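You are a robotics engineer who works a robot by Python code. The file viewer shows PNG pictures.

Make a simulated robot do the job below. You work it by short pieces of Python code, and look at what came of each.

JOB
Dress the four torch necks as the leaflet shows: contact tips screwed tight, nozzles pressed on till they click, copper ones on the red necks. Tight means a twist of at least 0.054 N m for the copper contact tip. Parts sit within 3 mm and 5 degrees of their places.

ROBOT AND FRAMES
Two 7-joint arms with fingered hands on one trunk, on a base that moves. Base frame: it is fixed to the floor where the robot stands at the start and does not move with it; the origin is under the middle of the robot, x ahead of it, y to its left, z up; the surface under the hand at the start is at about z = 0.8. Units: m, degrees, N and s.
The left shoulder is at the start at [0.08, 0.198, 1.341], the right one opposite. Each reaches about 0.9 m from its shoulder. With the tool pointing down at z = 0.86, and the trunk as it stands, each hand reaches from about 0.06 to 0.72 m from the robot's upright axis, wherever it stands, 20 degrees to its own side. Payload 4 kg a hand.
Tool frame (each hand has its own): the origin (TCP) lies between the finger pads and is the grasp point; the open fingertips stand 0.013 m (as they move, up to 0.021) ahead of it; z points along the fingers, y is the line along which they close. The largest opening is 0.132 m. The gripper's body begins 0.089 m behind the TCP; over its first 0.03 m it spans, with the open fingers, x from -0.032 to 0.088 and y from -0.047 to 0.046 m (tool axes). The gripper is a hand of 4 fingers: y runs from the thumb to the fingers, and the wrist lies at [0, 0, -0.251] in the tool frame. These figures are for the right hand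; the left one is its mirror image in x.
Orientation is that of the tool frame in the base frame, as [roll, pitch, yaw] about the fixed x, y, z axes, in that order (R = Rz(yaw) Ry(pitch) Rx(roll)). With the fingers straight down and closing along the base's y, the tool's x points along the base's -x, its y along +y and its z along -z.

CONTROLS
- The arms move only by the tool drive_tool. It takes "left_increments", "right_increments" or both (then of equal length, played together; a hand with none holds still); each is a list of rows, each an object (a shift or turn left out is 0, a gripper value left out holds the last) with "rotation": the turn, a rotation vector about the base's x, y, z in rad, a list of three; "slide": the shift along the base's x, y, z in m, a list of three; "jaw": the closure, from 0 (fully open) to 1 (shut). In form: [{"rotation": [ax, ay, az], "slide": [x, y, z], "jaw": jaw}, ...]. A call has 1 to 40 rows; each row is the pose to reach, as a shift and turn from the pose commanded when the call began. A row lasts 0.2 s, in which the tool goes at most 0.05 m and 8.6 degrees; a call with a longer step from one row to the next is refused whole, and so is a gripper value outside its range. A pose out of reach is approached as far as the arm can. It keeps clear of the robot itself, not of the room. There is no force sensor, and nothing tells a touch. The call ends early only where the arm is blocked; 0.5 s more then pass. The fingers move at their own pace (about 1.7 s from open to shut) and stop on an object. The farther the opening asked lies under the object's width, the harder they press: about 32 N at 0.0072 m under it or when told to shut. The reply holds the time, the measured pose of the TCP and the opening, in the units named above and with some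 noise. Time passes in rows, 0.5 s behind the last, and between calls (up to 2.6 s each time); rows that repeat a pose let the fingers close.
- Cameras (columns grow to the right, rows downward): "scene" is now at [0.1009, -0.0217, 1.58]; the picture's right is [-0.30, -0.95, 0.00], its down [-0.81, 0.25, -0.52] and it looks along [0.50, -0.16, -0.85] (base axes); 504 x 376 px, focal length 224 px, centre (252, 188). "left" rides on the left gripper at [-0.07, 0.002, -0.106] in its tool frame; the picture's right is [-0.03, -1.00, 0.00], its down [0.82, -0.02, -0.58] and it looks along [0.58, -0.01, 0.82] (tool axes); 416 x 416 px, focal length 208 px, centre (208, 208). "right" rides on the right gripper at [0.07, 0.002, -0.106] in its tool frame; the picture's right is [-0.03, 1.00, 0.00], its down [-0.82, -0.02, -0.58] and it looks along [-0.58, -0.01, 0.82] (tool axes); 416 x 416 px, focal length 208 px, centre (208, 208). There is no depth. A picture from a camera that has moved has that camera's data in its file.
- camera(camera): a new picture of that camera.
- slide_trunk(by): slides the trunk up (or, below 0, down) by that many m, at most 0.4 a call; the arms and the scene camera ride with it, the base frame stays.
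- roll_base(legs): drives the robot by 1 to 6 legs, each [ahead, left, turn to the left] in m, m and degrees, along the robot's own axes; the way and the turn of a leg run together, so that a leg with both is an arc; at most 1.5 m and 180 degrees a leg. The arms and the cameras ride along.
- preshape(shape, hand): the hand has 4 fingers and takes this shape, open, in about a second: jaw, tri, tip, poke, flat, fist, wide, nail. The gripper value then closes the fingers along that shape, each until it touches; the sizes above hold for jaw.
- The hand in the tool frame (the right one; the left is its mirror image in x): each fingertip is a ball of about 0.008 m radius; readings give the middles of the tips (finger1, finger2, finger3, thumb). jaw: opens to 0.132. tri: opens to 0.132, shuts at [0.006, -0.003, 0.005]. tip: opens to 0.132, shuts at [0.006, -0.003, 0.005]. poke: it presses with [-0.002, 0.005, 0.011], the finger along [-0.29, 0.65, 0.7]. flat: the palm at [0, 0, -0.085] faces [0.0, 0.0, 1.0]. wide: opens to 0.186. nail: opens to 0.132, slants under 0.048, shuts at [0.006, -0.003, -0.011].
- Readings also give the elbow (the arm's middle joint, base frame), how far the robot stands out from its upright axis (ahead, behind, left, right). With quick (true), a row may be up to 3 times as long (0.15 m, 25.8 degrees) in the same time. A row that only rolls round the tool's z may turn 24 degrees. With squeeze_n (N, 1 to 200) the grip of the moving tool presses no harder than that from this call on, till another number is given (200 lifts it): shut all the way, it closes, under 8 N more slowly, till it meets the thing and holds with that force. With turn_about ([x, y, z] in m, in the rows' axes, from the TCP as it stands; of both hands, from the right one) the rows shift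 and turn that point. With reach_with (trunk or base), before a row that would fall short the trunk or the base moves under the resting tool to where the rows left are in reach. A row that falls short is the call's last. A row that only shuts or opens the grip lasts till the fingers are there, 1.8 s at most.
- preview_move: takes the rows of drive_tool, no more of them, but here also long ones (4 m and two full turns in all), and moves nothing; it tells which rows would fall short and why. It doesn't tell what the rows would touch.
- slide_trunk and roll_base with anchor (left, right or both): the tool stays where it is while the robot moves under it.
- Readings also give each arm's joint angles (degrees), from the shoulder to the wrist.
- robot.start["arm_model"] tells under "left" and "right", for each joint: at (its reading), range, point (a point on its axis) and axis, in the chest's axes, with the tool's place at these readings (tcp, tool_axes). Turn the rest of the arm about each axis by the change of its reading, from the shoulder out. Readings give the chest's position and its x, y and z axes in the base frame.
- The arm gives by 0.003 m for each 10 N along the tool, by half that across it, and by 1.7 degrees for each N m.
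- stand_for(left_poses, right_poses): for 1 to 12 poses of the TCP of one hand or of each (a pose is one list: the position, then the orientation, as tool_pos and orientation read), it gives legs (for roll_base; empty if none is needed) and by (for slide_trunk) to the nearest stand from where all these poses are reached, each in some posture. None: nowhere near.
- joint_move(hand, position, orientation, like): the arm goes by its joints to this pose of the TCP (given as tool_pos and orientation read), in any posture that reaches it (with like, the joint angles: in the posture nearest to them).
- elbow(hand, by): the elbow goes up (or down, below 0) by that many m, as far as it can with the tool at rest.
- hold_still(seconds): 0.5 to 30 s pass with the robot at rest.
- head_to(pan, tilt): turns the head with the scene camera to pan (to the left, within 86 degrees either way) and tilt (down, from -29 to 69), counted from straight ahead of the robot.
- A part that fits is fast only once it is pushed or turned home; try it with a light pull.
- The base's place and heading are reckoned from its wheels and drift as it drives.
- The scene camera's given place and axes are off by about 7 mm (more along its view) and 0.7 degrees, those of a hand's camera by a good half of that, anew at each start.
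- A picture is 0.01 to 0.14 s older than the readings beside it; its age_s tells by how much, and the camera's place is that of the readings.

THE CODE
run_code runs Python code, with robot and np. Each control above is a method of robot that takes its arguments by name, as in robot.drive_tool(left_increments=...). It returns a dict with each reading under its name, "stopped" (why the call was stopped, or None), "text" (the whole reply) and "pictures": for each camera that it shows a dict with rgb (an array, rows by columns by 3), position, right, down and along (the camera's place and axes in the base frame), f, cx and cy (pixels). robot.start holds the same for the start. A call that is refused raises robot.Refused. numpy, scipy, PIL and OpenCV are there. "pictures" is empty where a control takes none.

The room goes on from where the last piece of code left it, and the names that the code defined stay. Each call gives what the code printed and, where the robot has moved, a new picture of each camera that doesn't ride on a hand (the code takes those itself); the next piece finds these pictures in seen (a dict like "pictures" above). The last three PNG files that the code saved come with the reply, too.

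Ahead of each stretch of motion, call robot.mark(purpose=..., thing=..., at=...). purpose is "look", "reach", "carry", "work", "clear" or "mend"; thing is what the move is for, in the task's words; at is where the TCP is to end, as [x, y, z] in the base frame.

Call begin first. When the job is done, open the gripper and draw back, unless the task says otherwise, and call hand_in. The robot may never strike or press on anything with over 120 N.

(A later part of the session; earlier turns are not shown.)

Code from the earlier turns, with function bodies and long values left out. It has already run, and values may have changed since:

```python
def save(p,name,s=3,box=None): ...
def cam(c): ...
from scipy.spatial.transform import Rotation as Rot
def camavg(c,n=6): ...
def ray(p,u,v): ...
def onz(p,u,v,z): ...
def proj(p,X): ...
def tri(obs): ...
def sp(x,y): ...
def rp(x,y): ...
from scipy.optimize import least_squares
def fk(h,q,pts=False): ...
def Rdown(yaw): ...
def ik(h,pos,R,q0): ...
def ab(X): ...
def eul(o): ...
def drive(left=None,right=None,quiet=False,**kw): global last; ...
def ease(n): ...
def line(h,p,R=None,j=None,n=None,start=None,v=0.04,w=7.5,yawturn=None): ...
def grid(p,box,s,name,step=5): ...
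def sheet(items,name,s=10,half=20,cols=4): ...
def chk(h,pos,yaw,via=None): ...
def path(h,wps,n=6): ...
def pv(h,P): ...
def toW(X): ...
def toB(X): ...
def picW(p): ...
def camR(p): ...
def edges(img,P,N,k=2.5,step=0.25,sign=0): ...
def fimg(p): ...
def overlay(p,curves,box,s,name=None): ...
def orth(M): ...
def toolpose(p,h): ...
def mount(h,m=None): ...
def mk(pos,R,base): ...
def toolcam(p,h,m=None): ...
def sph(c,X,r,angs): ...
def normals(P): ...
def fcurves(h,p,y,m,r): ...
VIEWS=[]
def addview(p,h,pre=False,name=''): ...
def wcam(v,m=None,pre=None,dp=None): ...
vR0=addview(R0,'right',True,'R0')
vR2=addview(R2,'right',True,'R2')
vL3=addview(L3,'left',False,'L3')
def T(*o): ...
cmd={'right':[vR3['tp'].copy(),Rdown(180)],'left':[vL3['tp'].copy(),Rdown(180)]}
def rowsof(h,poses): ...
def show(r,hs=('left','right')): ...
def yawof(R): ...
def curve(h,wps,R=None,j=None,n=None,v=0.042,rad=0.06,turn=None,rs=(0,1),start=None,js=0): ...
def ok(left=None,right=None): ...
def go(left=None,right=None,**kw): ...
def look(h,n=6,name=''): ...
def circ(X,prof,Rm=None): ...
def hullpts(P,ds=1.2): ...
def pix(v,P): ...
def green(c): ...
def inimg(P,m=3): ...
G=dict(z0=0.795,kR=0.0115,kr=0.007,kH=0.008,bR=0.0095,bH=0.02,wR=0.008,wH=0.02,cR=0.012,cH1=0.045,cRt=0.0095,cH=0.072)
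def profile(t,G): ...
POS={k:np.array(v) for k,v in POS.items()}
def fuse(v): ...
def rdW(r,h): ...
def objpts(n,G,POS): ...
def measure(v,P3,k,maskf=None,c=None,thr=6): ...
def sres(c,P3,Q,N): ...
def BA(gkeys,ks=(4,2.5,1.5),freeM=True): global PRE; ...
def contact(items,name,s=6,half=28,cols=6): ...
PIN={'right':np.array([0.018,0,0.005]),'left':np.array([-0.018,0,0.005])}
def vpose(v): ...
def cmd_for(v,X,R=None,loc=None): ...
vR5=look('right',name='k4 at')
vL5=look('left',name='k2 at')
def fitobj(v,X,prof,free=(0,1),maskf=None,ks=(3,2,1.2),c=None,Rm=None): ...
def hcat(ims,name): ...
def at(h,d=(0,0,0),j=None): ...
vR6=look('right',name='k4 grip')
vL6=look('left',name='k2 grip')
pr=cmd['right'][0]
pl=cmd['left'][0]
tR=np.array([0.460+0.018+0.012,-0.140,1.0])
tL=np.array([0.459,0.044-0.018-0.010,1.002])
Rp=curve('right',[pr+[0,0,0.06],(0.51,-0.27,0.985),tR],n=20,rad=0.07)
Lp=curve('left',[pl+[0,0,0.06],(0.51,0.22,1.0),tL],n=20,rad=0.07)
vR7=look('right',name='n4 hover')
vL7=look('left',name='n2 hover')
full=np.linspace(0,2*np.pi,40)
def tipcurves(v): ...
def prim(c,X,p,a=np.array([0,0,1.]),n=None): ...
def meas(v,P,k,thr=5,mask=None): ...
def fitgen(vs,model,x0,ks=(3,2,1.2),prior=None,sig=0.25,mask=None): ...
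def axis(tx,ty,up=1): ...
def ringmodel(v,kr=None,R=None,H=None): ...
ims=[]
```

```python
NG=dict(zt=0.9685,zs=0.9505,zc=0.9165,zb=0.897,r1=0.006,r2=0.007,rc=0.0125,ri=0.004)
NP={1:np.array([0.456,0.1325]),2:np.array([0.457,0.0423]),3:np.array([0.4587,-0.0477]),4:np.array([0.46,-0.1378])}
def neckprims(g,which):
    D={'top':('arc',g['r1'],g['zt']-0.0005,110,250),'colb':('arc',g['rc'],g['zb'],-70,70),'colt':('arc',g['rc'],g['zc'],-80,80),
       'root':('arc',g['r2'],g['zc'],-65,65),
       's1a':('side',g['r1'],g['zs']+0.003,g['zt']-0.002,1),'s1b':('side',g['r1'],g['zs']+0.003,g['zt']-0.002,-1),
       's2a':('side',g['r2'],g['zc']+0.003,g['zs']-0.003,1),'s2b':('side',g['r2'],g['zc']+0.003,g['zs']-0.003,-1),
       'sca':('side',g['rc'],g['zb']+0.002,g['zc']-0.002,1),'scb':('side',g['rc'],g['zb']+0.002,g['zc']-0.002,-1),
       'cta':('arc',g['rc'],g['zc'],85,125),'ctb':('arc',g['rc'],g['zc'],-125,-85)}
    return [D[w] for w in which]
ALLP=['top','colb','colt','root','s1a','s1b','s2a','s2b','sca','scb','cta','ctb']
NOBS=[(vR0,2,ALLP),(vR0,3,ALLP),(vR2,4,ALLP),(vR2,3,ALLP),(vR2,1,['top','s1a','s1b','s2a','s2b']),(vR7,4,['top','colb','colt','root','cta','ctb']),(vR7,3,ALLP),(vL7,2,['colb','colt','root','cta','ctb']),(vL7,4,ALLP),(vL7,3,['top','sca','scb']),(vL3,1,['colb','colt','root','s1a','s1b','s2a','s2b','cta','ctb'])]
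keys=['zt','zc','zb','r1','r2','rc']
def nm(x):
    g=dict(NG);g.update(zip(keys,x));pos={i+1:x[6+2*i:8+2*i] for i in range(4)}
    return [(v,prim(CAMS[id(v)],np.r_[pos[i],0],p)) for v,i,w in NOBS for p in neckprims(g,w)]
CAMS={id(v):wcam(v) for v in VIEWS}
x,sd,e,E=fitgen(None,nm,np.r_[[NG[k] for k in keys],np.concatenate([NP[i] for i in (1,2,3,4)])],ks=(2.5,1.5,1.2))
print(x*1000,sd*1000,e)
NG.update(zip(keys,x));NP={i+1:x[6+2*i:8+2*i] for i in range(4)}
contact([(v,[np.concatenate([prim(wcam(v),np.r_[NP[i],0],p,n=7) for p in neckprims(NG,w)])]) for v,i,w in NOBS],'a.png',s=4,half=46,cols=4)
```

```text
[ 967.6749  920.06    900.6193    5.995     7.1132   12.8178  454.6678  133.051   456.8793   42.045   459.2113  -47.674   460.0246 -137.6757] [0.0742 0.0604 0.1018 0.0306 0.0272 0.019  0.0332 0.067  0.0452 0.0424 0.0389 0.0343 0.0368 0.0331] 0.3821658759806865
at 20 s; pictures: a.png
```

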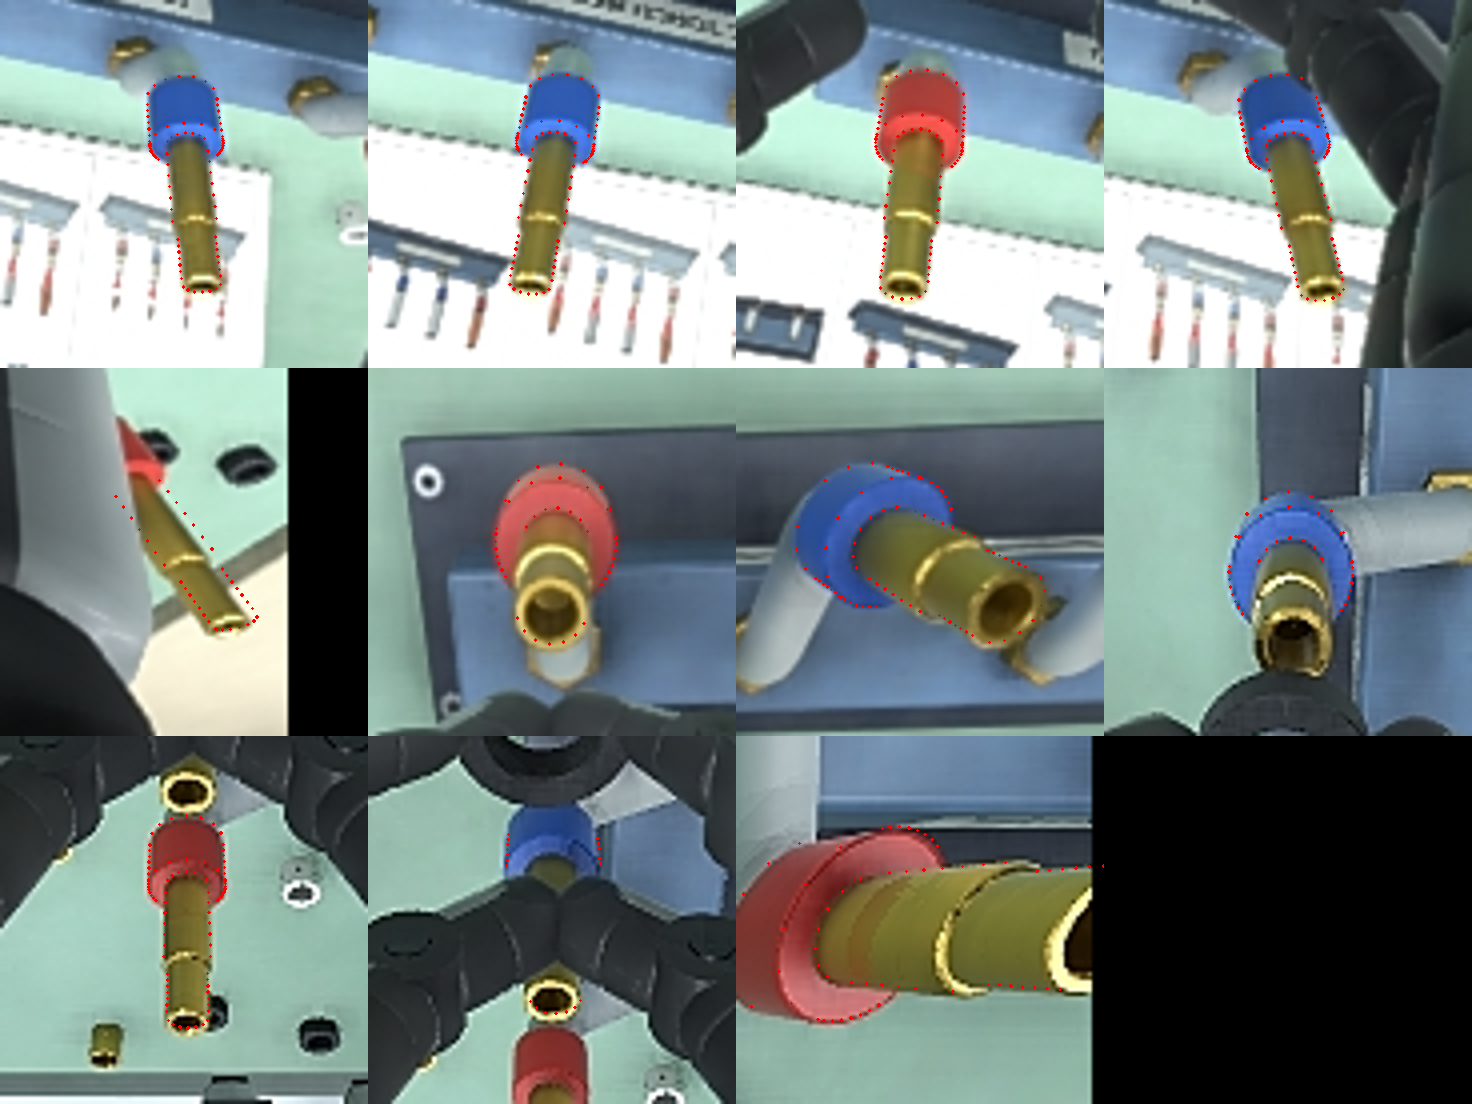

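```python
NG['rc']=0.0129
def neckfit(v,i,which,g=None,ks=(2.5,1.5,1.2),mask=None):
    c=wcam(v);g=g or NG
    m=lambda x:[(v,prim(c,np.r_[x,0],p)) for p in neckprims(g,which)]
    x,sd,e,E=fitgen(None,m,NP[i],ks=ks,mask=mask)
    return x,e,np.concatenate([P for _,P in m(x)])
xy,e,_=neckfit(vL7,2,['colb','colt','root','cta','ctb']);print(xy,e,NP[2])
locL=np.array([-0.0172,0.0021,0.0137])
tL=cmd_for(vL7,np.r_[xy,0.957],loc=locL)
robot.mark(purpose="mend",thing="black insulating ring that slipped from the right hand",at=toB([0.495,-0.392,0.85]).tolist())
last=robot.preshape(shape='nail',hand='right');show(last,['right'])
Lp=curve('left',[np.r_[tL[:2],0.997],tL],n=12,rad=0.006)
Rp=curve('right',[(0.52,-0.26,0.985),(0.4955,-0.392,0.90),(0.4955,-0.392,0.845)],n=16,j=1-0.037/0.132)
robot.mark(purpose="carry",thing="black insulating ring onto neck 2",at=toB(tL).tolist())
go(Lp,Rp)
vR8=look('right',name='k4 hover2');vL8=look('left',name='n2 on');fuse(vR8);fuse(vL8)
hcat([overlay(v,tipcurves(v),(130,90,290,250),5) for v in (vL8,vR8)],'a.png')
```

```text
[0.457  0.0418] 0.4418339951183784 [0.4569 0.042 ]
t 20.9 stopped None chest [ 0.0045 -0.0018  1.3415]
right [ 0.4897 -0.14    1.0014] w 0.1232 err mm [-0.3  0.   1.4] deg [-0.1  -0.    0.05] q [-8.6, -15.3, 80.5, 52.9, 105.7, 164.0, 24.2]
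   tips [[0.0174, 0.0714, 0.0068], [-0.0182, 0.0684, 0.007], [-0.0186, -0.0691, 0.0072], [0.0174, -0.0706, 0.0072]]
t 25.0 stopped None chest [ 0.0047 -0.0041  1.3448]
left [0.461  0.0248 0.9684] w 0.0108 err mm [ 0.6 -1.  -1.6] deg [ 0.    0.1  -0.15] q [-24.2, -13.7, 71.5, 57.7, 113.8, 155.2, -42.2]
   tips [[-0.0184, 0.0195, 0.0045], [0.0183, 0.0038, 0.0051], [0.0175, -0.0065, 0.0052], [-0.018, -0.0161, 0.0043]]
right [ 0.4937 -0.3924  0.8446] w 0.037 err mm [-1.8 -0.4 -0.4] deg [ 0.   -0.    0.05] q [25.1, 1.7, 41.0, 57.8, 136.1, 125.1, 21.0]
   tips [[0.018, 0.0269, -0.0114], [-0.0177, 0.0268, -0.0116], [-0.0177, -0.0254, -0.0116], [0.0178, -0.0264, -0.0108]]
EXTRA ["left joints allow a turn about the tool's z of: [140.0, -220.0]", "right joints allow a turn about the tool's z of: [150.0, -200.0]"]
view 12 right k4 hover2 pose-cmd mm [-2.02 -1.    0.7 ] deg [0.08 0.17 0.08]
view 13 left n2 on pose-cmd mm [ 0.91 -1.67  0.42] deg [ 0.09  0.18 -0.2 ]
at 25 s; pictures: scene, a.png
```

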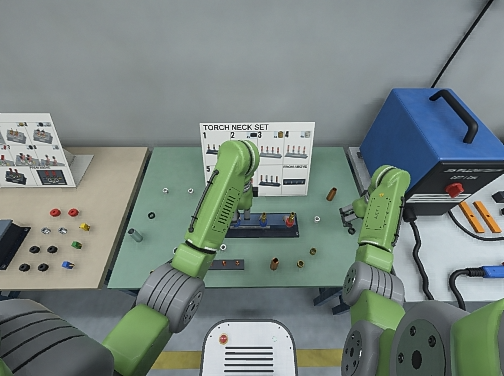

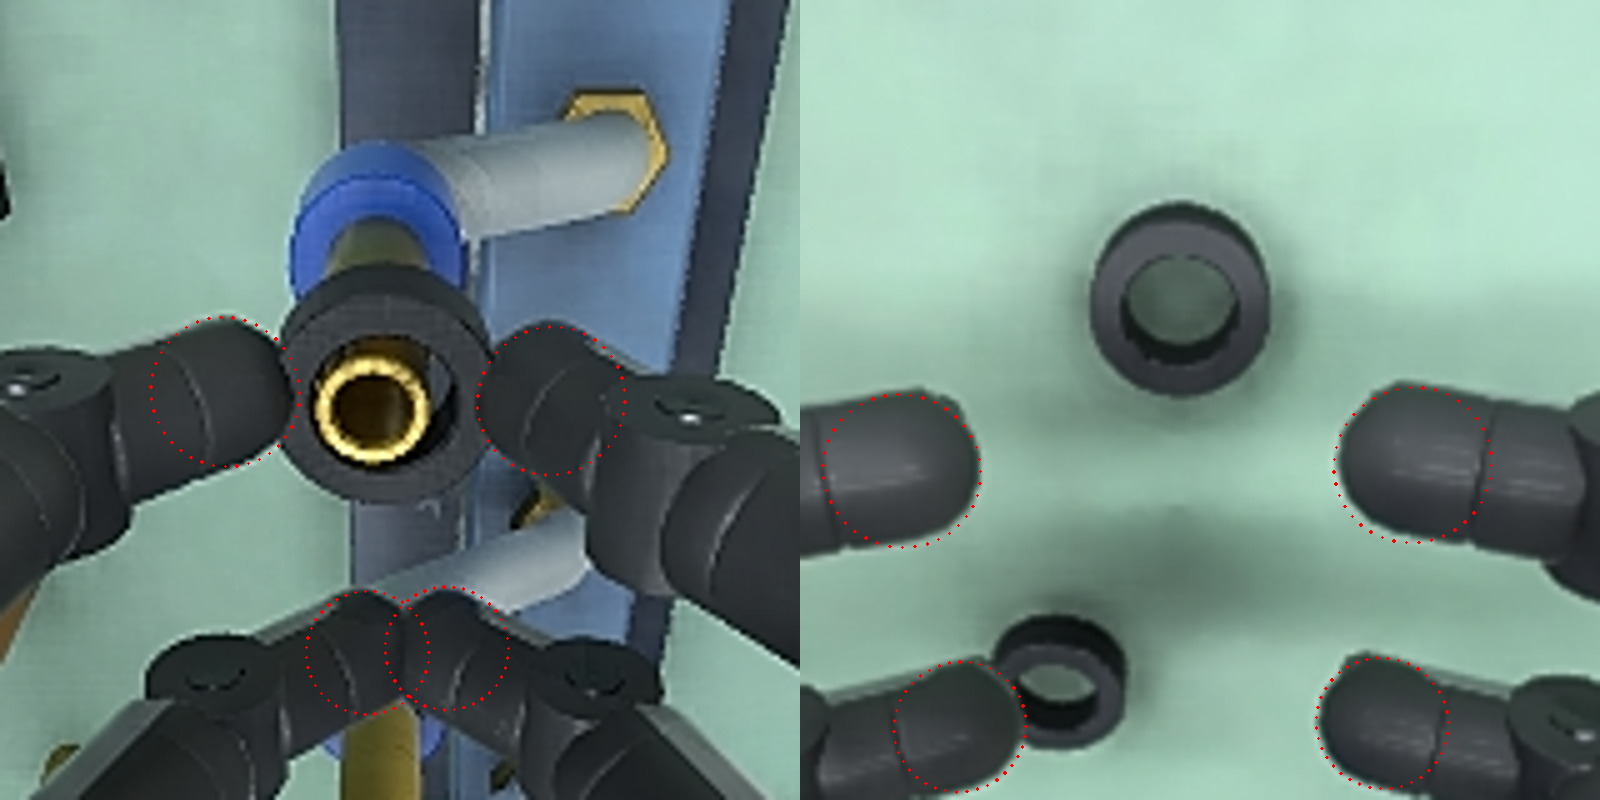

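```python
def look(h,n=6,name=''):
    v=addview(camavg(h,n),h,False,name);v['cmd']=(cmd[h][0].copy(),cmd[h][1].copy());v['w']=last[h+'_grip_width'];v['tips']=np.array(last[h+'_fingertips'])
    print('view',len(VIEWS)-1,h,name,'pose-cmd mm',((v['tp']-cmd[h][0])*1000).round(2),'deg',np.degrees(Rot.from_matrix(v['tR']@cmd[h][1].T).as_rotvec()).round(2))
    return v
vR9=look('right',name='k4 hover3');vL9=look('left',name='n2 on2')
for v in (vL8,vL9):
    xy,e,_=neckfit(v,2,['colb','colt','root']);tp,tRm=vpose(v)
    m=ringmodel(v);x,sd,e2,E=fitgen([v],lambda x:m(x)[:2],[-0.0172,0.0021,0.0137,0,0,0.008],prior=lambda x:np.r_[x[3:5]/0.02,(x[2]-0.0137)/0.0003,x[5]-0.008])
    print(xy,e,'neck in tool',tRm.T@(np.r_[xy,0.957]-tp),'ring',x[:3])
for v in (vR8,vR9):
    X,m,sd,Q=fitobj(v,[0.4773,-0.391,0.8012],profile('k',G),ks=(5,3,2,1.2));tp,tRm=vpose(v);print(X,sd,tRm.T@(X-tp))
hcat([grid(v,(130,90,290,250),5,None) for v in (vL9,vR9)],'a.png')
save(vR9,'r.png',2.5)
```

```text
view 14 right k4 hover3 pose-cmd mm [-2.02 -1.    0.7 ] deg [0.08 0.17 0.08]
view 15 left n2 on2 pose-cmd mm [ 0.91 -1.67  0.42] deg [ 0.09  0.18 -0.2 ]
[0.4579 0.0424] 0.3470930178543799 neck in tool [-0.0179  0.0033  0.0124] ring [-0.0172  0.002   0.0131]
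[0.4581 0.0419] 0.35715335347745036 neck in tool [-0.0177  0.0033  0.0134] ring [-0.0172  0.0021  0.0133]
[ 0.4761 -0.3907  0.8012] 0.11959583413769712 [0.0175 0.002  0.044 ]
[ 0.4761 -0.391   0.8012] 0.12321979572905388 [0.0173 0.0019 0.0445]
at 25 s; pictures: a.png, r.png
```

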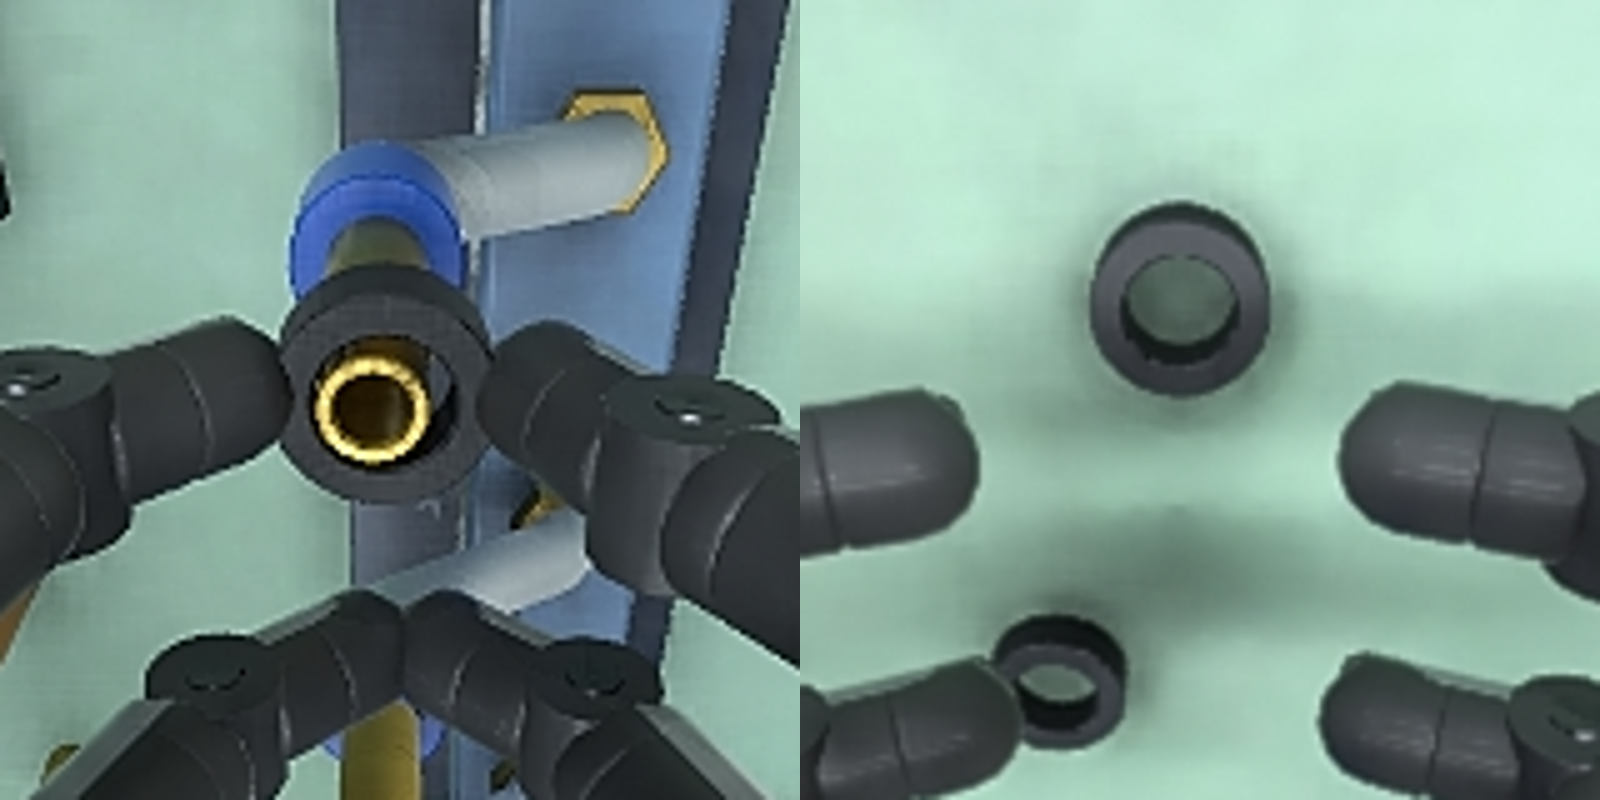

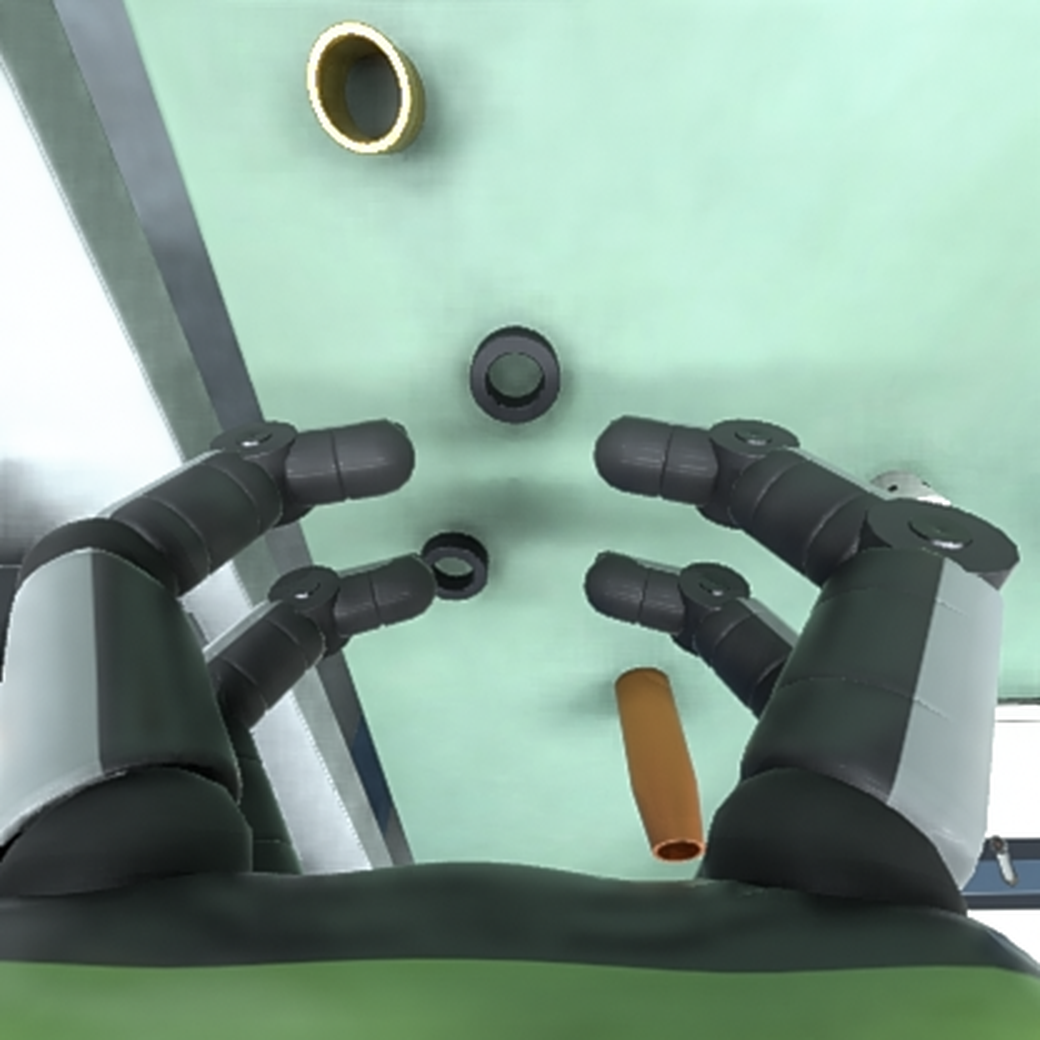

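```python
pl=cmd['left'][0]+[-0.0012,0.0006,0];pr=cmd['right'][0]+[0.0004,0.0018,0]
Lp=curve('left',[pl+[0,0,-0.002],pl+[0,0,-0.035]],n=9,rad=0.002)
Rp=curve('right',[pr+[0,0,-0.02],pr+[0,0,-0.0475]],n=9)
robot.mark(purpose="carry",thing="black insulating ring onto neck 2",at=toB(Lp[-1][0]).tolist())
go(Lp,Rp)
vR10=look('right',name='k4 at nail');vL10=look('left',name='n2 seat')
X,m,sd,Q=fitobj(vR10,[0.4761,-0.391,0.8012],profile('k',G),free=(0,1,2));tp,tRm=vpose(vR10);print(X,sd,tRm.T@(X-tp))
m=ringmodel(vL10);x,sd,e2,E=fitgen([v],lambda x:m(x)[:2],[-0.0172,0.0021,0.0137,0,0,0.008],prior=lambda x:np.r_[x[3:5]/0.02,(x[2]-0.0137)/0.001,x[5]-0.008]);print(x)
hcat([grid(v,(130,90,290,250),5,None) for v in (vL10,vR10)],'a.png')
```

```text
t 27.3 stopped None chest [ 0.0051 -0.0038  1.346 ]
left [0.4585 0.0261 0.9353] w 0.0108 err mm [-0.7 -0.3  0.3] deg [ 0.    0.1  -0.25] q [-24.1, -13.5, 64.6, 60.8, 121.3, 146.2, -34.8]
   tips [[-0.0184, 0.0195, 0.0045], [0.0183, 0.0038, 0.0051], [0.0175, -0.0065, 0.0052], [-0.018, -0.0161, 0.0043]]
right [ 0.4954 -0.3894  0.7975] w 0.037 err mm [-0.5  0.8  0. ] deg [ 0.1  -0.   -0.05] q [24.7, 4.9, 32.7, 55.7, 142.3, 114.2, 27.6]
   tips [[0.018, 0.0269, -0.0114], [-0.0177, 0.0268, -0.0116], [-0.0177, -0.0254, -0.0116], [0.0178, -0.0264, -0.0108]]
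EXTRA ["left joints allow a turn about the tool's z of: [150.0, -220.0]", "right joints allow a turn about the tool's z of: [140.0, -200.0]"]
view 16 right k4 at nail pose-cmd mm [-0.99 -1.01  0.96] deg [ 0.14  0.03 -0.  ]
view 17 left n2 seat pose-cmd mm [-1.31 -0.59 -0.49] deg [ 0.1   0.25 -0.33]
[ 0.4763 -0.3918  0.8019] 0.12207185391275727 [ 0.0186 -0.0006 -0.0034]
[-0.0168  0.0021  0.0144  0.0031  0.0028  0.008 ]
at 27 s; pictures: scene, a.png
```

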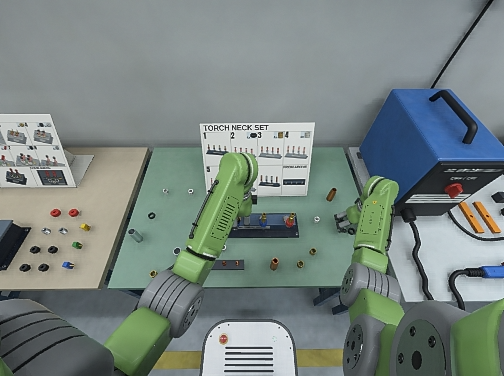

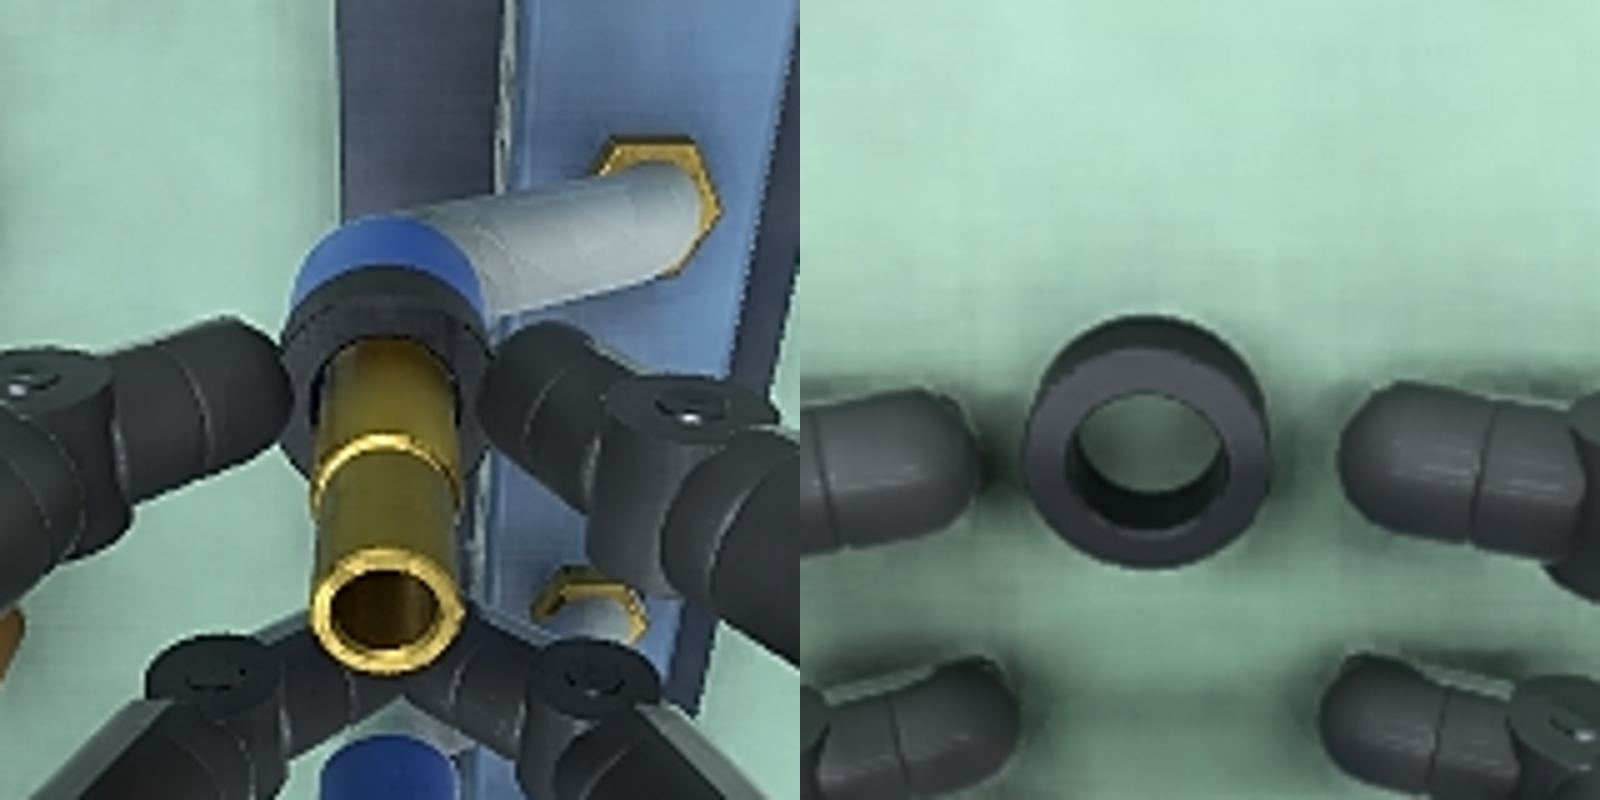

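```python
def J(w): return float(np.clip(1-w/0.132,0,1))
robot.mark(purpose="reach",thing="black insulating ring",at=toB(cmd['right'][0]).tolist())
drive([at('left',j=J(0.040))],[at('right',j=1.0)],squeeze_n=5)
vR11=look('right',name='k4 nail grip')
robot.mark(purpose="carry",thing="black insulating ring for neck 4",at=toB(cmd['right'][0]+[0,0,0.045]).tolist())
Lp=curve('left',[cmd['left'][0]+[0,0,0.062]],n=6)
Rp=[at('right',(0,0,z)) for z in (0.005,0.013,0.021,0.029,0.037,0.045)]
go(Lp,Rp)
vR12=look('right',name='k4 lifted');vL12=look('left',name='n2 done')
hcat([overlay(v,tipcurves(v),(140,90,280,250),4) for v in (vL12,vR11,vR12)],'a.png')
```

```text
t 29.0 stopped None chest [ 0.005  -0.0038  1.346 ]
left [0.4586 0.0263 0.9353] w 0.039 err mm [-0.7 -0.2  0.3] deg [ 0.    0.1  -0.15] q [-24.1, -13.5, 64.6, 60.8, 121.3, 146.2, -34.8]
   tips [[-0.0186, 0.029, 0.0046], [0.0175, 0.0282, 0.0059], [0.0173, -0.0276, 0.0054], [-0.018, -0.0275, 0.0065]]
right [ 0.4944 -0.3908  0.7978] w 0.0121 err mm [-1.5 -0.6  0.3] deg [0.1  0.1  0.05] q [24.8, 4.9, 32.7, 55.6, 142.3, 114.2, 27.5]
   tips [[0.0184, 0.019, -0.011], [-0.0176, 0.007, -0.0091], [-0.0183, -0.0075, -0.01], [0.0182, -0.0215, -0.0112]]
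EXTRA ["left joints allow a turn about the tool's z of: [150.0, -220.0]", "right joints allow a turn about the tool's z of: [140.0, -200.0]"]
view 18 right k4 nail grip pose-cmd mm [-1.2  -1.64  0.96] deg [0.12 0.03 0.  ]
t 30.6 stopped None chest [ 0.0052 -0.0043  1.3499]
left [0.459  0.0259 0.9972] w 0.039 err mm [-0.2 -0.5  0.2] deg [ 0.    0.1  -0.15] q [-24.0, -17.1, 83.3, 48.9, 114.9, 154.0, -41.4]
   tips [[-0.0186, 0.029, 0.0046], [0.0175, 0.0282, 0.0059], [0.0173, -0.0276, 0.0054], [-0.018, -0.0275, 0.0065]]
right [ 0.4936 -0.3886  0.8424] w 0.0099 err mm [-2.3  1.6 -0.1] deg [ 0.   -0.    0.05] q [24.6, 3.9, 35.1, 62.0, 135.8, 125.7, 21.1]
   tips [[0.0179, 0.018, -0.0103], [-0.018, 0.0056, -0.011], [-0.0174, -0.0055, -0.0122], [0.0185, -0.0184, -0.0113]]
EXTRA ["left joints allow a turn about the tool's z of: [140.0, -220.0]", "right joints allow a turn about the tool's z of: [150.0, -200.0]"]
view 19 right k4 lifted pose-cmd mm [-0.48  0.5  -0.  ] deg [0.02 0.08 0.12]
view 20 left n2 done pose-cmd mm [-0.1   0.12  1.1 ] deg [ 0.03  0.12 -0.25]
at 31 s; pictures: scene, a.png
```

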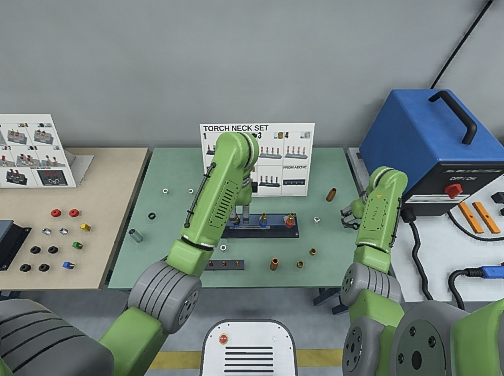

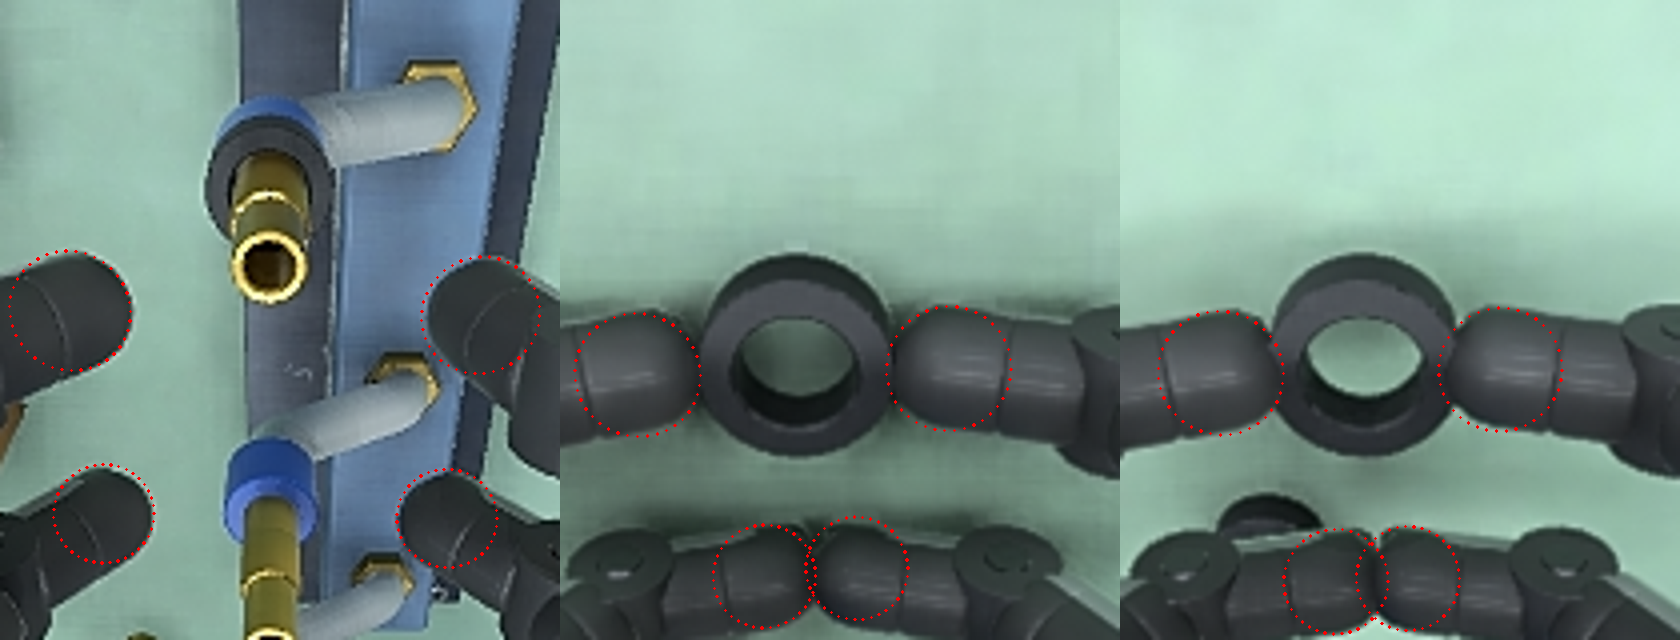

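```python
OFF={'right':(np.array([-0.0008,-0.0003,0.0005]),np.radians([0.04,0.04,0.03])),'left':(np.array([-0.0005,-0.0008,0.0001]),np.radians([0.0,0.12,-0.19]))}
def look(h,name='',n=6,contact=False,fresh=True):
    v=addview(camavg(h,n),h,False,name);v['cmd']=(cmd[h][0].copy(),cmd[h][1].copy());v['w']=last[h+'_grip_width'];v['tips']=np.array(last[h+'_fingertips'])
    v['rd']=rdW(last,h);v['tp0'],v['tR0']=v['tp'],v['tR'];v['fused']=True
    wc=0 if contact else 1.5;c0,cR=v['cmd']
    e=np.array([v['tp']-c0,v['rd'][0]-c0]);er=np.array([Rot.from_matrix(R@cR.T).as_rotvec() for R in (v['tR'],v['rd'][1])])
    v['tp']=c0+(e.sum(0)+wc*OFF[h][0])/(2+wc);v['tR']=Rot.from_rotvec((er.sum(0)+wc*OFF[h][1])/(2+wc)).as_matrix()@cR
    print('view',len(VIEWS)-1,h,name,'dev mm',((e.mean(0)-OFF[h][0])*1000).round(1),'deg',np.degrees(er.mean(0)-OFF[h][1]).round(2),'w',v['w'])
    return v
def target(h,X,loc=None,R=None):
    R=cmd[h][1] if R is None else R;loc=PIN[h] if loc is None else loc
    return np.asarray(X,float)-R@loc-OFF[h][0]
def heldring(v,z):
    m=ringmodel(v);x,sd,e,E=fitgen([v],m,[PIN[v['h']][0],0,z,0,0,0.0081],prior=lambda x:np.r_[x[3:5]/0.05,(x[2]-z)/0.0007,(x[5]-0.0081)/0.0001])
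    print('ring in tool',(x[:3]*1000).round(2),'tilt deg',np.degrees(x[3:5]).round(1),'rms',round(e,2));return x,np.concatenate([P for _,P in m(x)])
x,_=heldring(vR11,-0.0034);x,_=heldring(vR12,-0.0034);locR=x[:3]
tR=target('right',np.r_[NP[4],0.977],locR)
last=robot.preshape(shape='nail',hand='left')
tL=target('left',np.r_[POS['k1'],0.8012+0.04],np.array([-0.018,0,-0.0034]))
Rp=curve('right',[cmd['right'][0]+[0.01,0.02,0.06],(0.51,-0.25,0.98),np.r_[tR[:2],0.985],tR],n=17,rad=[0.05,0.06,0.01])
Lp=curve('left',[(0.51,0.22,0.997),np.r_[tL[:2],0.90],tL],n=17,j=J(0.037))
print(np.array([p for p,_,_ in Rp]).round(3))
robot.mark(purpose="carry",thing="black insulating ring onto neck 4",at=toB(tR).tolist())
go(Lp,Rp,quiet=True)
vR=look('right','n4 hover k');vL=look('left','k1 hover')
x,P1=heldring(vR,-0.0034);locR=x[:3]
xy,e,P2=neckfit(vR,4,['colb','colt','root']);tp,tRm=vpose(vR);print(xy,NP[4],e,'neck in tool',tRm.T@(np.r_[xy,0.968]-tp))
X,m,sd,Q=fitobj(vL,np.r_[POS['k1'],0.8012],profile('k',G),ks=(5,3,2,1.2));tp,tRm=vpose(vL);print(X,sd,tRm.T@(X-tp))
hcat([overlay(vR,[P1,P2],(130,90,290,250),5),overlay(vL,[Q],(130,90,290,250),5)],'a.png')
```

```text
ring in tool [18.53 -0.82 -3.54] tilt deg [-1.5 -0.2] rms 0.33
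ring in tool [18.43  0.1  -3.37] tilt deg [-1.2  0.4] rms 0.11
[[ 0.497 -0.389  0.847]
 [ 0.498 -0.385  0.857]
 [ 0.5   -0.38   0.87 ]
 [ 0.503 -0.372  0.886]
 [ 0.505 -0.359  0.903]
 [ 0.507 -0.342  0.92 ]
 [ 0.508 -0.32   0.935]
 [ 0.508 -0.296  0.95 ]
 [ 0.508 -0.271  0.963]
 [ 0.505 -0.246  0.973]
 [ 0.501 -0.22   0.98 ]
 [ 0.495 -0.196  0.982]
 [ 0.49  -0.176  0.983]
 [ 0.485 -0.158  0.984]
 [ 0.481 -0.144  0.984]
 [ 0.479 -0.138  0.978]
 [ 0.479 -0.137  0.973]]
EXTRA ["left joints allow a turn about the tool's z of: [120.0, -230.0]", "right joints allow a turn about the tool's z of: [140.0, -220.0]"]
view 21 right n4 hover k dev mm [0.5 1.4 0.4] deg [-0.05  0.06  0.  ] w 0.0099
view 22 left k1 hover dev mm [0.2 0.3 0.3] deg [-0.08  0.01 -0.  ] w 0.0373
ring in tool [18.07  0.03 -2.81] tilt deg [ 0.8 -0. ] rms 0.15
[ 0.4596 -0.1381] [ 0.46   -0.1377] 0.2568429521239295 neck in tool [ 0.0192 -0.0011  0.0059]
[0.5367 0.3845 0.8012] 0.13921165342161035 [-0.0186 -0.0006  0.0368]
at 36 s; pictures: scene, a.png
```

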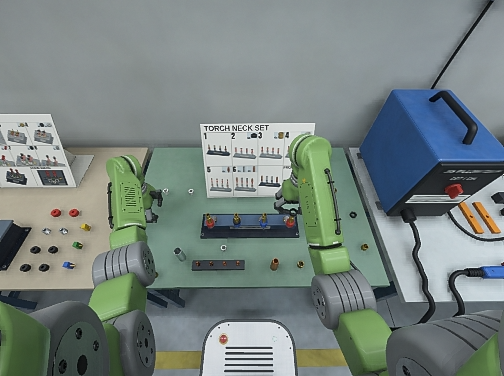

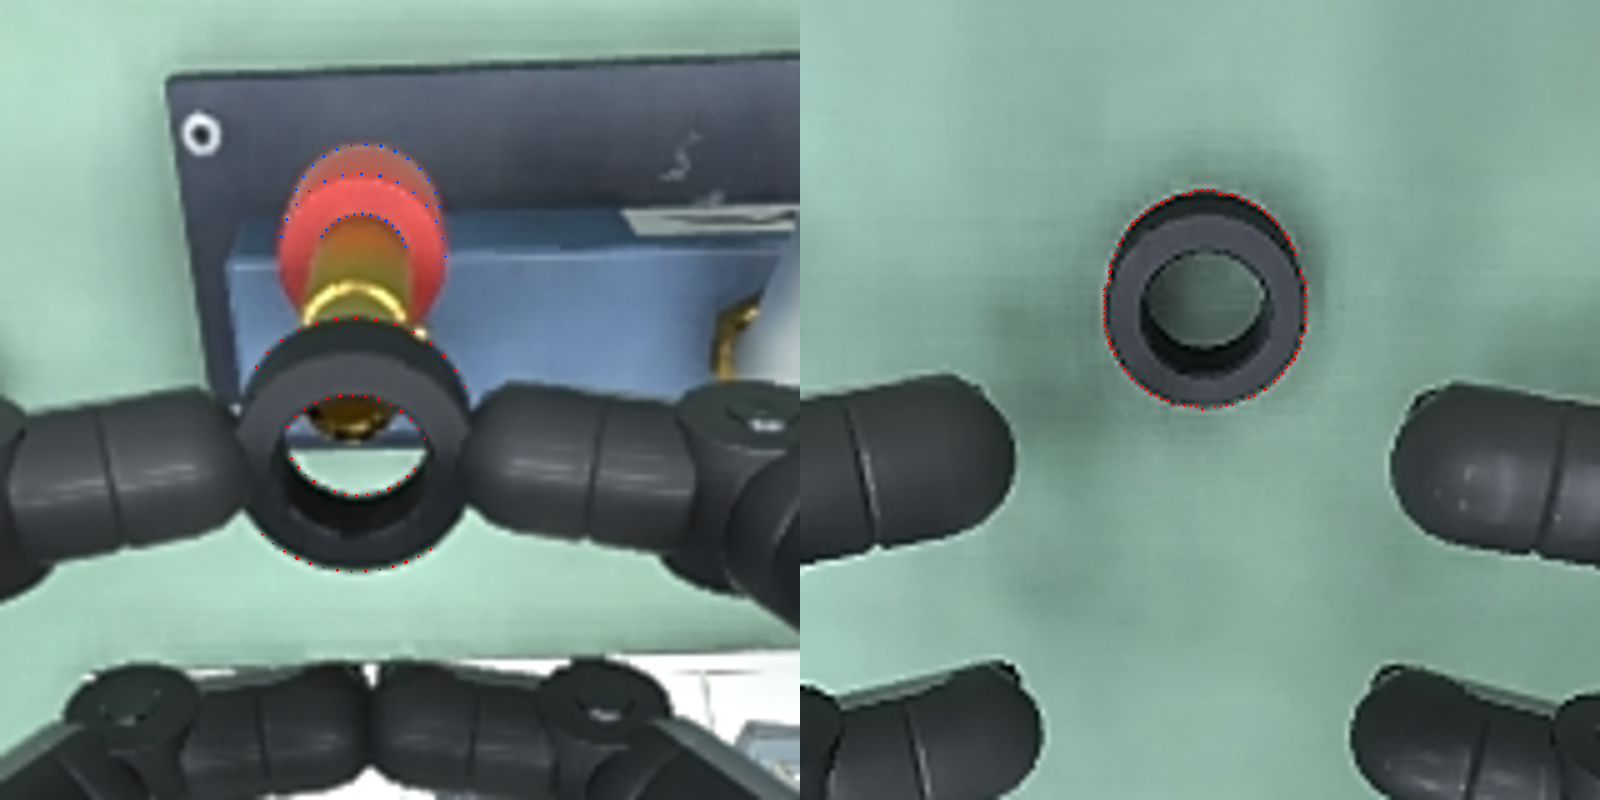

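```python
def delta(v,X,loc): 
    tp,tRm=vpose(v);return np.asarray(X,float)-(tp+tRm@loc)
dR=delta(vR,np.r_[xy,NG['zc']+0.001],locR);dL=delta(vL,X+[0,0,-0.0003],np.array([-0.018,0,-0.0034]));print(dR,dL)
pr=cmd['right'][0];pl=cmd['left'][0]
Rp=curve('right',[pr+np.r_[dR[:2],-0.003],pr+dR],n=11,rad=0.002)
Lp=curve('left',[pl+np.r_[dL[:2],-0.015],pl+dL],n=11)
robot.mark(purpose="carry",thing="black insulating ring onto neck 4",at=toB(pr+dR).tolist())
go(Lp,Rp,quiet=True)
vR=look('right','n4 seat k',contact=True);vL=look('left','k1 at',contact=True)
X,m,sd,Q=fitobj(vL,X,profile('k',G),free=(0,1,2));tp,tRm=vpose(vL);print(X,sd,tRm.T@(X-tp))
hcat([grid(v,(130,90,290,270),5,None) for v in (vR,vL)],'a.png')
```

```text
[-0.0011 -0.0011 -0.0556] [ 0.0005  0.0006 -0.0405]
EXTRA ["left joints allow a turn about the tool's z of: [120.0, -230.0]", "right joints allow a turn about the tool's z of: [140.0, -230.0]"]
view 23 right n4 seat k dev mm [-0.3  1.3  0.5] deg [-0.13  0.06 -0.02] w 0.0097
view 24 left k1 at dev mm [-0.3  0.1  1.1] deg [-0.07 -0.01 -0.03] w 0.0373
[0.5357 0.3846 0.8014] 0.15935907473872504 [-0.0182  0.0006 -0.003 ]
at 39 s; pictures: scene, a.png
```

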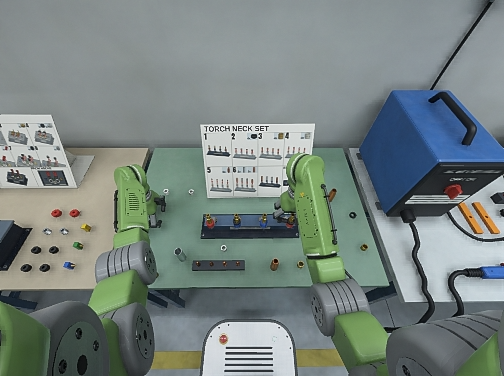

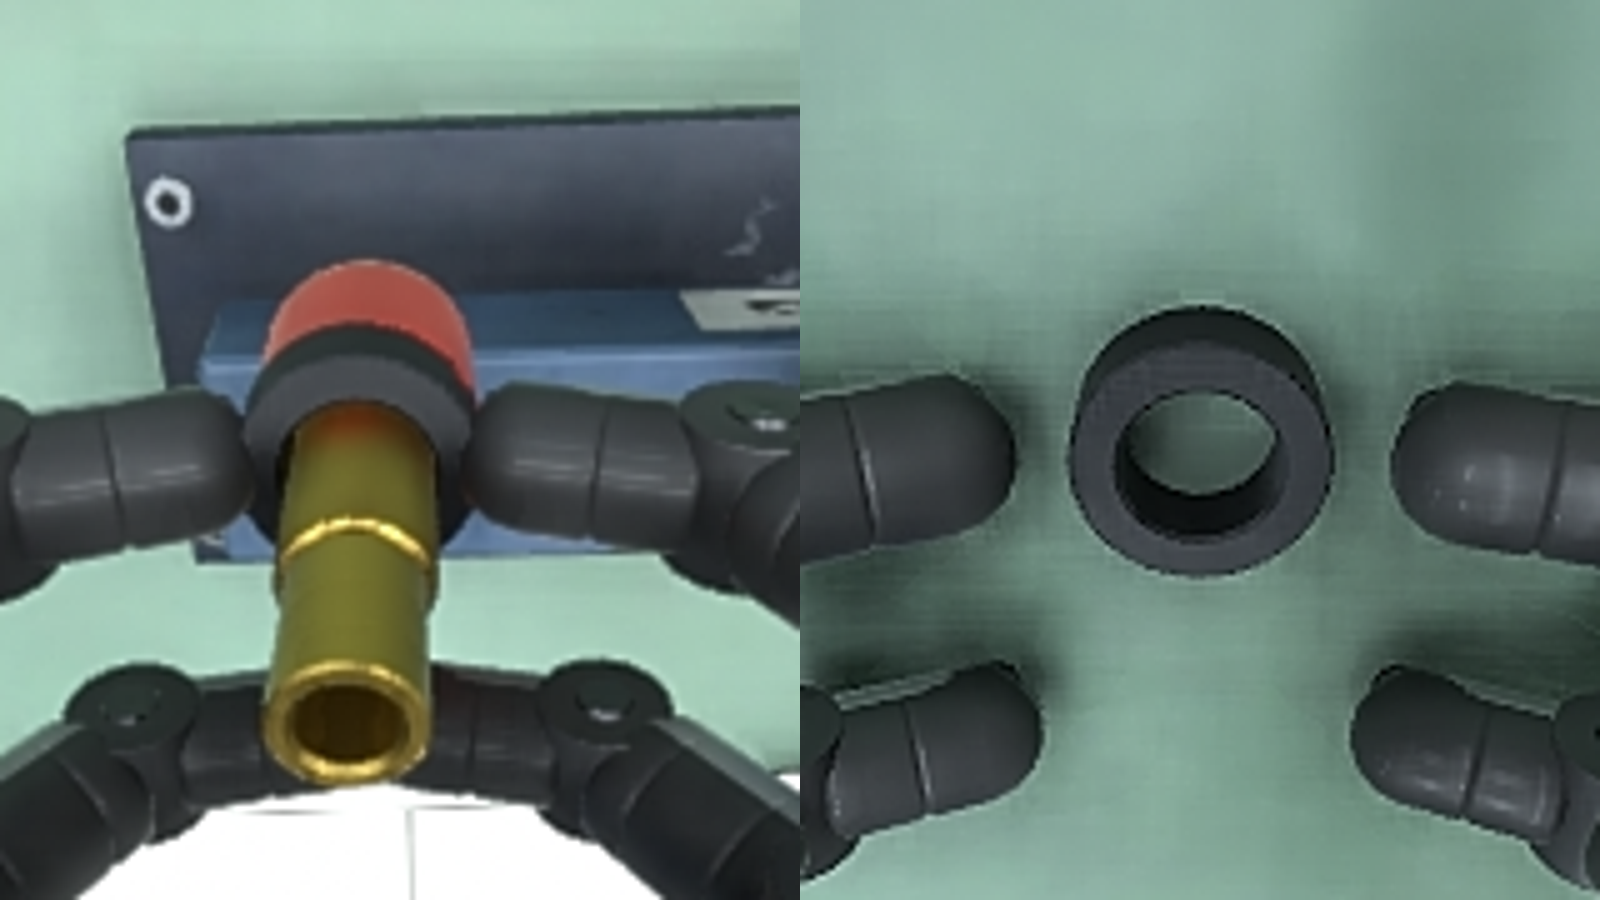

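```python
robot.mark(purpose="reach",thing="black insulating ring",at=toB(cmd['left'][0]).tolist())
drive([at('left',j=1.0)],[at('right',j=J(0.037))],squeeze_n=5,quiet=True)
robot.mark(purpose="carry",thing="black insulating ring for neck 1",at=toB(cmd['left'][0]+[0,0,0.045]).tolist())
Rp=curve('right',[cmd['right'][0]+[0,0,0.064]],n=6)
Lp=[at('left',(0,0,z)) for z in (0.005,0.013,0.021,0.029,0.037,0.045)]
go(Lp,Rp,quiet=True)
vL=look('left','k1 lifted');vRa=look('right','n4 done k')
x,P1=heldring(vL,-0.0034);locL=x[:3]
assert abs(vL['tips'][0][1]-vL['tips'][3][1])>0.03
tL=target('left',np.r_[NP[1],0.977],locL)
tR=target('right',np.r_[POS['k3']+[0,-0.0005],0.8012+0.04],np.array([0.018,0,-0.0034]))
Lp=curve('left',[cmd['left'][0]+[0.0,-0.02,0.06],(0.51,0.24,0.98),np.r_[tL[:2],0.987],tL],n=17,rad=[0.05,0.06,0.01])
Rp=curve('right',[(0.53,-0.24,0.985),np.r_[tR[:2],0.91],tR],n=17)
print(np.array([p for p,_,_ in Rp]).round(3))
robot.mark(purpose="carry",thing="black insulating ring onto neck 1",at=toB(tL).tolist())
go(Lp,Rp,quiet=True)
vR=look('right','k3 hover');vL=look('left','n1 hover k')
x,P1=heldring(vL,-0.0034);locL=x[:3]
xy,e,P2=neckfit(vL,1,['colb','colt','root'],ks=(4,2.5,1.5,1.2));tp,tRm=vpose(vL);print(xy,NP[1],e,'neck in tool',tRm.T@(np.r_[xy,0.968]-tp))
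X,m,sd,Q=fitobj(vR,np.r_[POS['k3'],0.8012],profile('k',G),ks=(5,3,2,1.2));tp,tRm=vpose(vR);print(X,sd,tRm.T@(X-tp))
hcat([overlay(vL,[P1,P2],(130,90,290,250),5),overlay(vR,[Q],(130,90,290,250),5)],'a.png')
save(vRa,'r.png',2.5)
```

```text
EXTRA ["left joints allow a turn about the tool's z of: [120.0, -230.0]", "right joints allow a turn about the tool's z of: [140.0, -230.0]"]
EXTRA ["left joints allow a turn about the tool's z of: [120.0, -230.0]", "right joints allow a turn about the tool's z of: [140.0, -210.0]"]
view 25 left k1 lifted dev mm [-0.8 -0.2 -1. ] deg [-0.09 -0.02 -0.07] w 0.0093
view 26 right n4 done k dev mm [-0.9  0.9 -0.7] deg [-0.01  0.05 -0.04] w 0.0361
ring in tool [-18.08   0.3   -2.86] tilt deg [0.6 0.4] rms 0.13
[[ 0.481 -0.144  0.982]
 [ 0.486 -0.154  0.982]
 [ 0.493 -0.168  0.983]
 [ 0.503 -0.186  0.983]
 [ 0.513 -0.208  0.983]
 [ 0.524 -0.234  0.98 ]
 [ 0.533 -0.261  0.974]
 [ 0.541 -0.29   0.964]
 [ 0.547 -0.319  0.951]
 [ 0.553 -0.347  0.939]
 [ 0.559 -0.374  0.927]
 [ 0.564 -0.395  0.91 ]
 [ 0.566 -0.408  0.89 ]
 [ 0.568 -0.414  0.87 ]
 [ 0.568 -0.416  0.854]
 [ 0.568 -0.416  0.843]
 [ 0.568 -0.416  0.837]]
EXTRA ["left joints allow a turn about the tool's z of: [130.0, -230.0]", "right joints allow a turn about the tool's z of: [140.0, -210.0]"]
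view 27 right k3 hover dev mm [-2.6 -0.8 -1.2] deg [0.04 0.02 0.04] w 0.0361
view 28 left n1 hover k dev mm [ 0.2 -0.1 -0.5] deg [0.   0.02 0.03] w 0.0093
ring in tool [-17.9    0.22  -2.59] tilt deg [-1.8 -0.4] rms 0.2
[0.4557 0.1321] [0.4547 0.1331] 0.47294848440105214 neck in tool [-0.0172 -0.0006  0.0059]
[ 0.5499 -0.4152  0.8012] 0.12926381922097305 [0.0158 0.0016 0.0359]
at 46 s; pictures: scene, a.png, r.png
```

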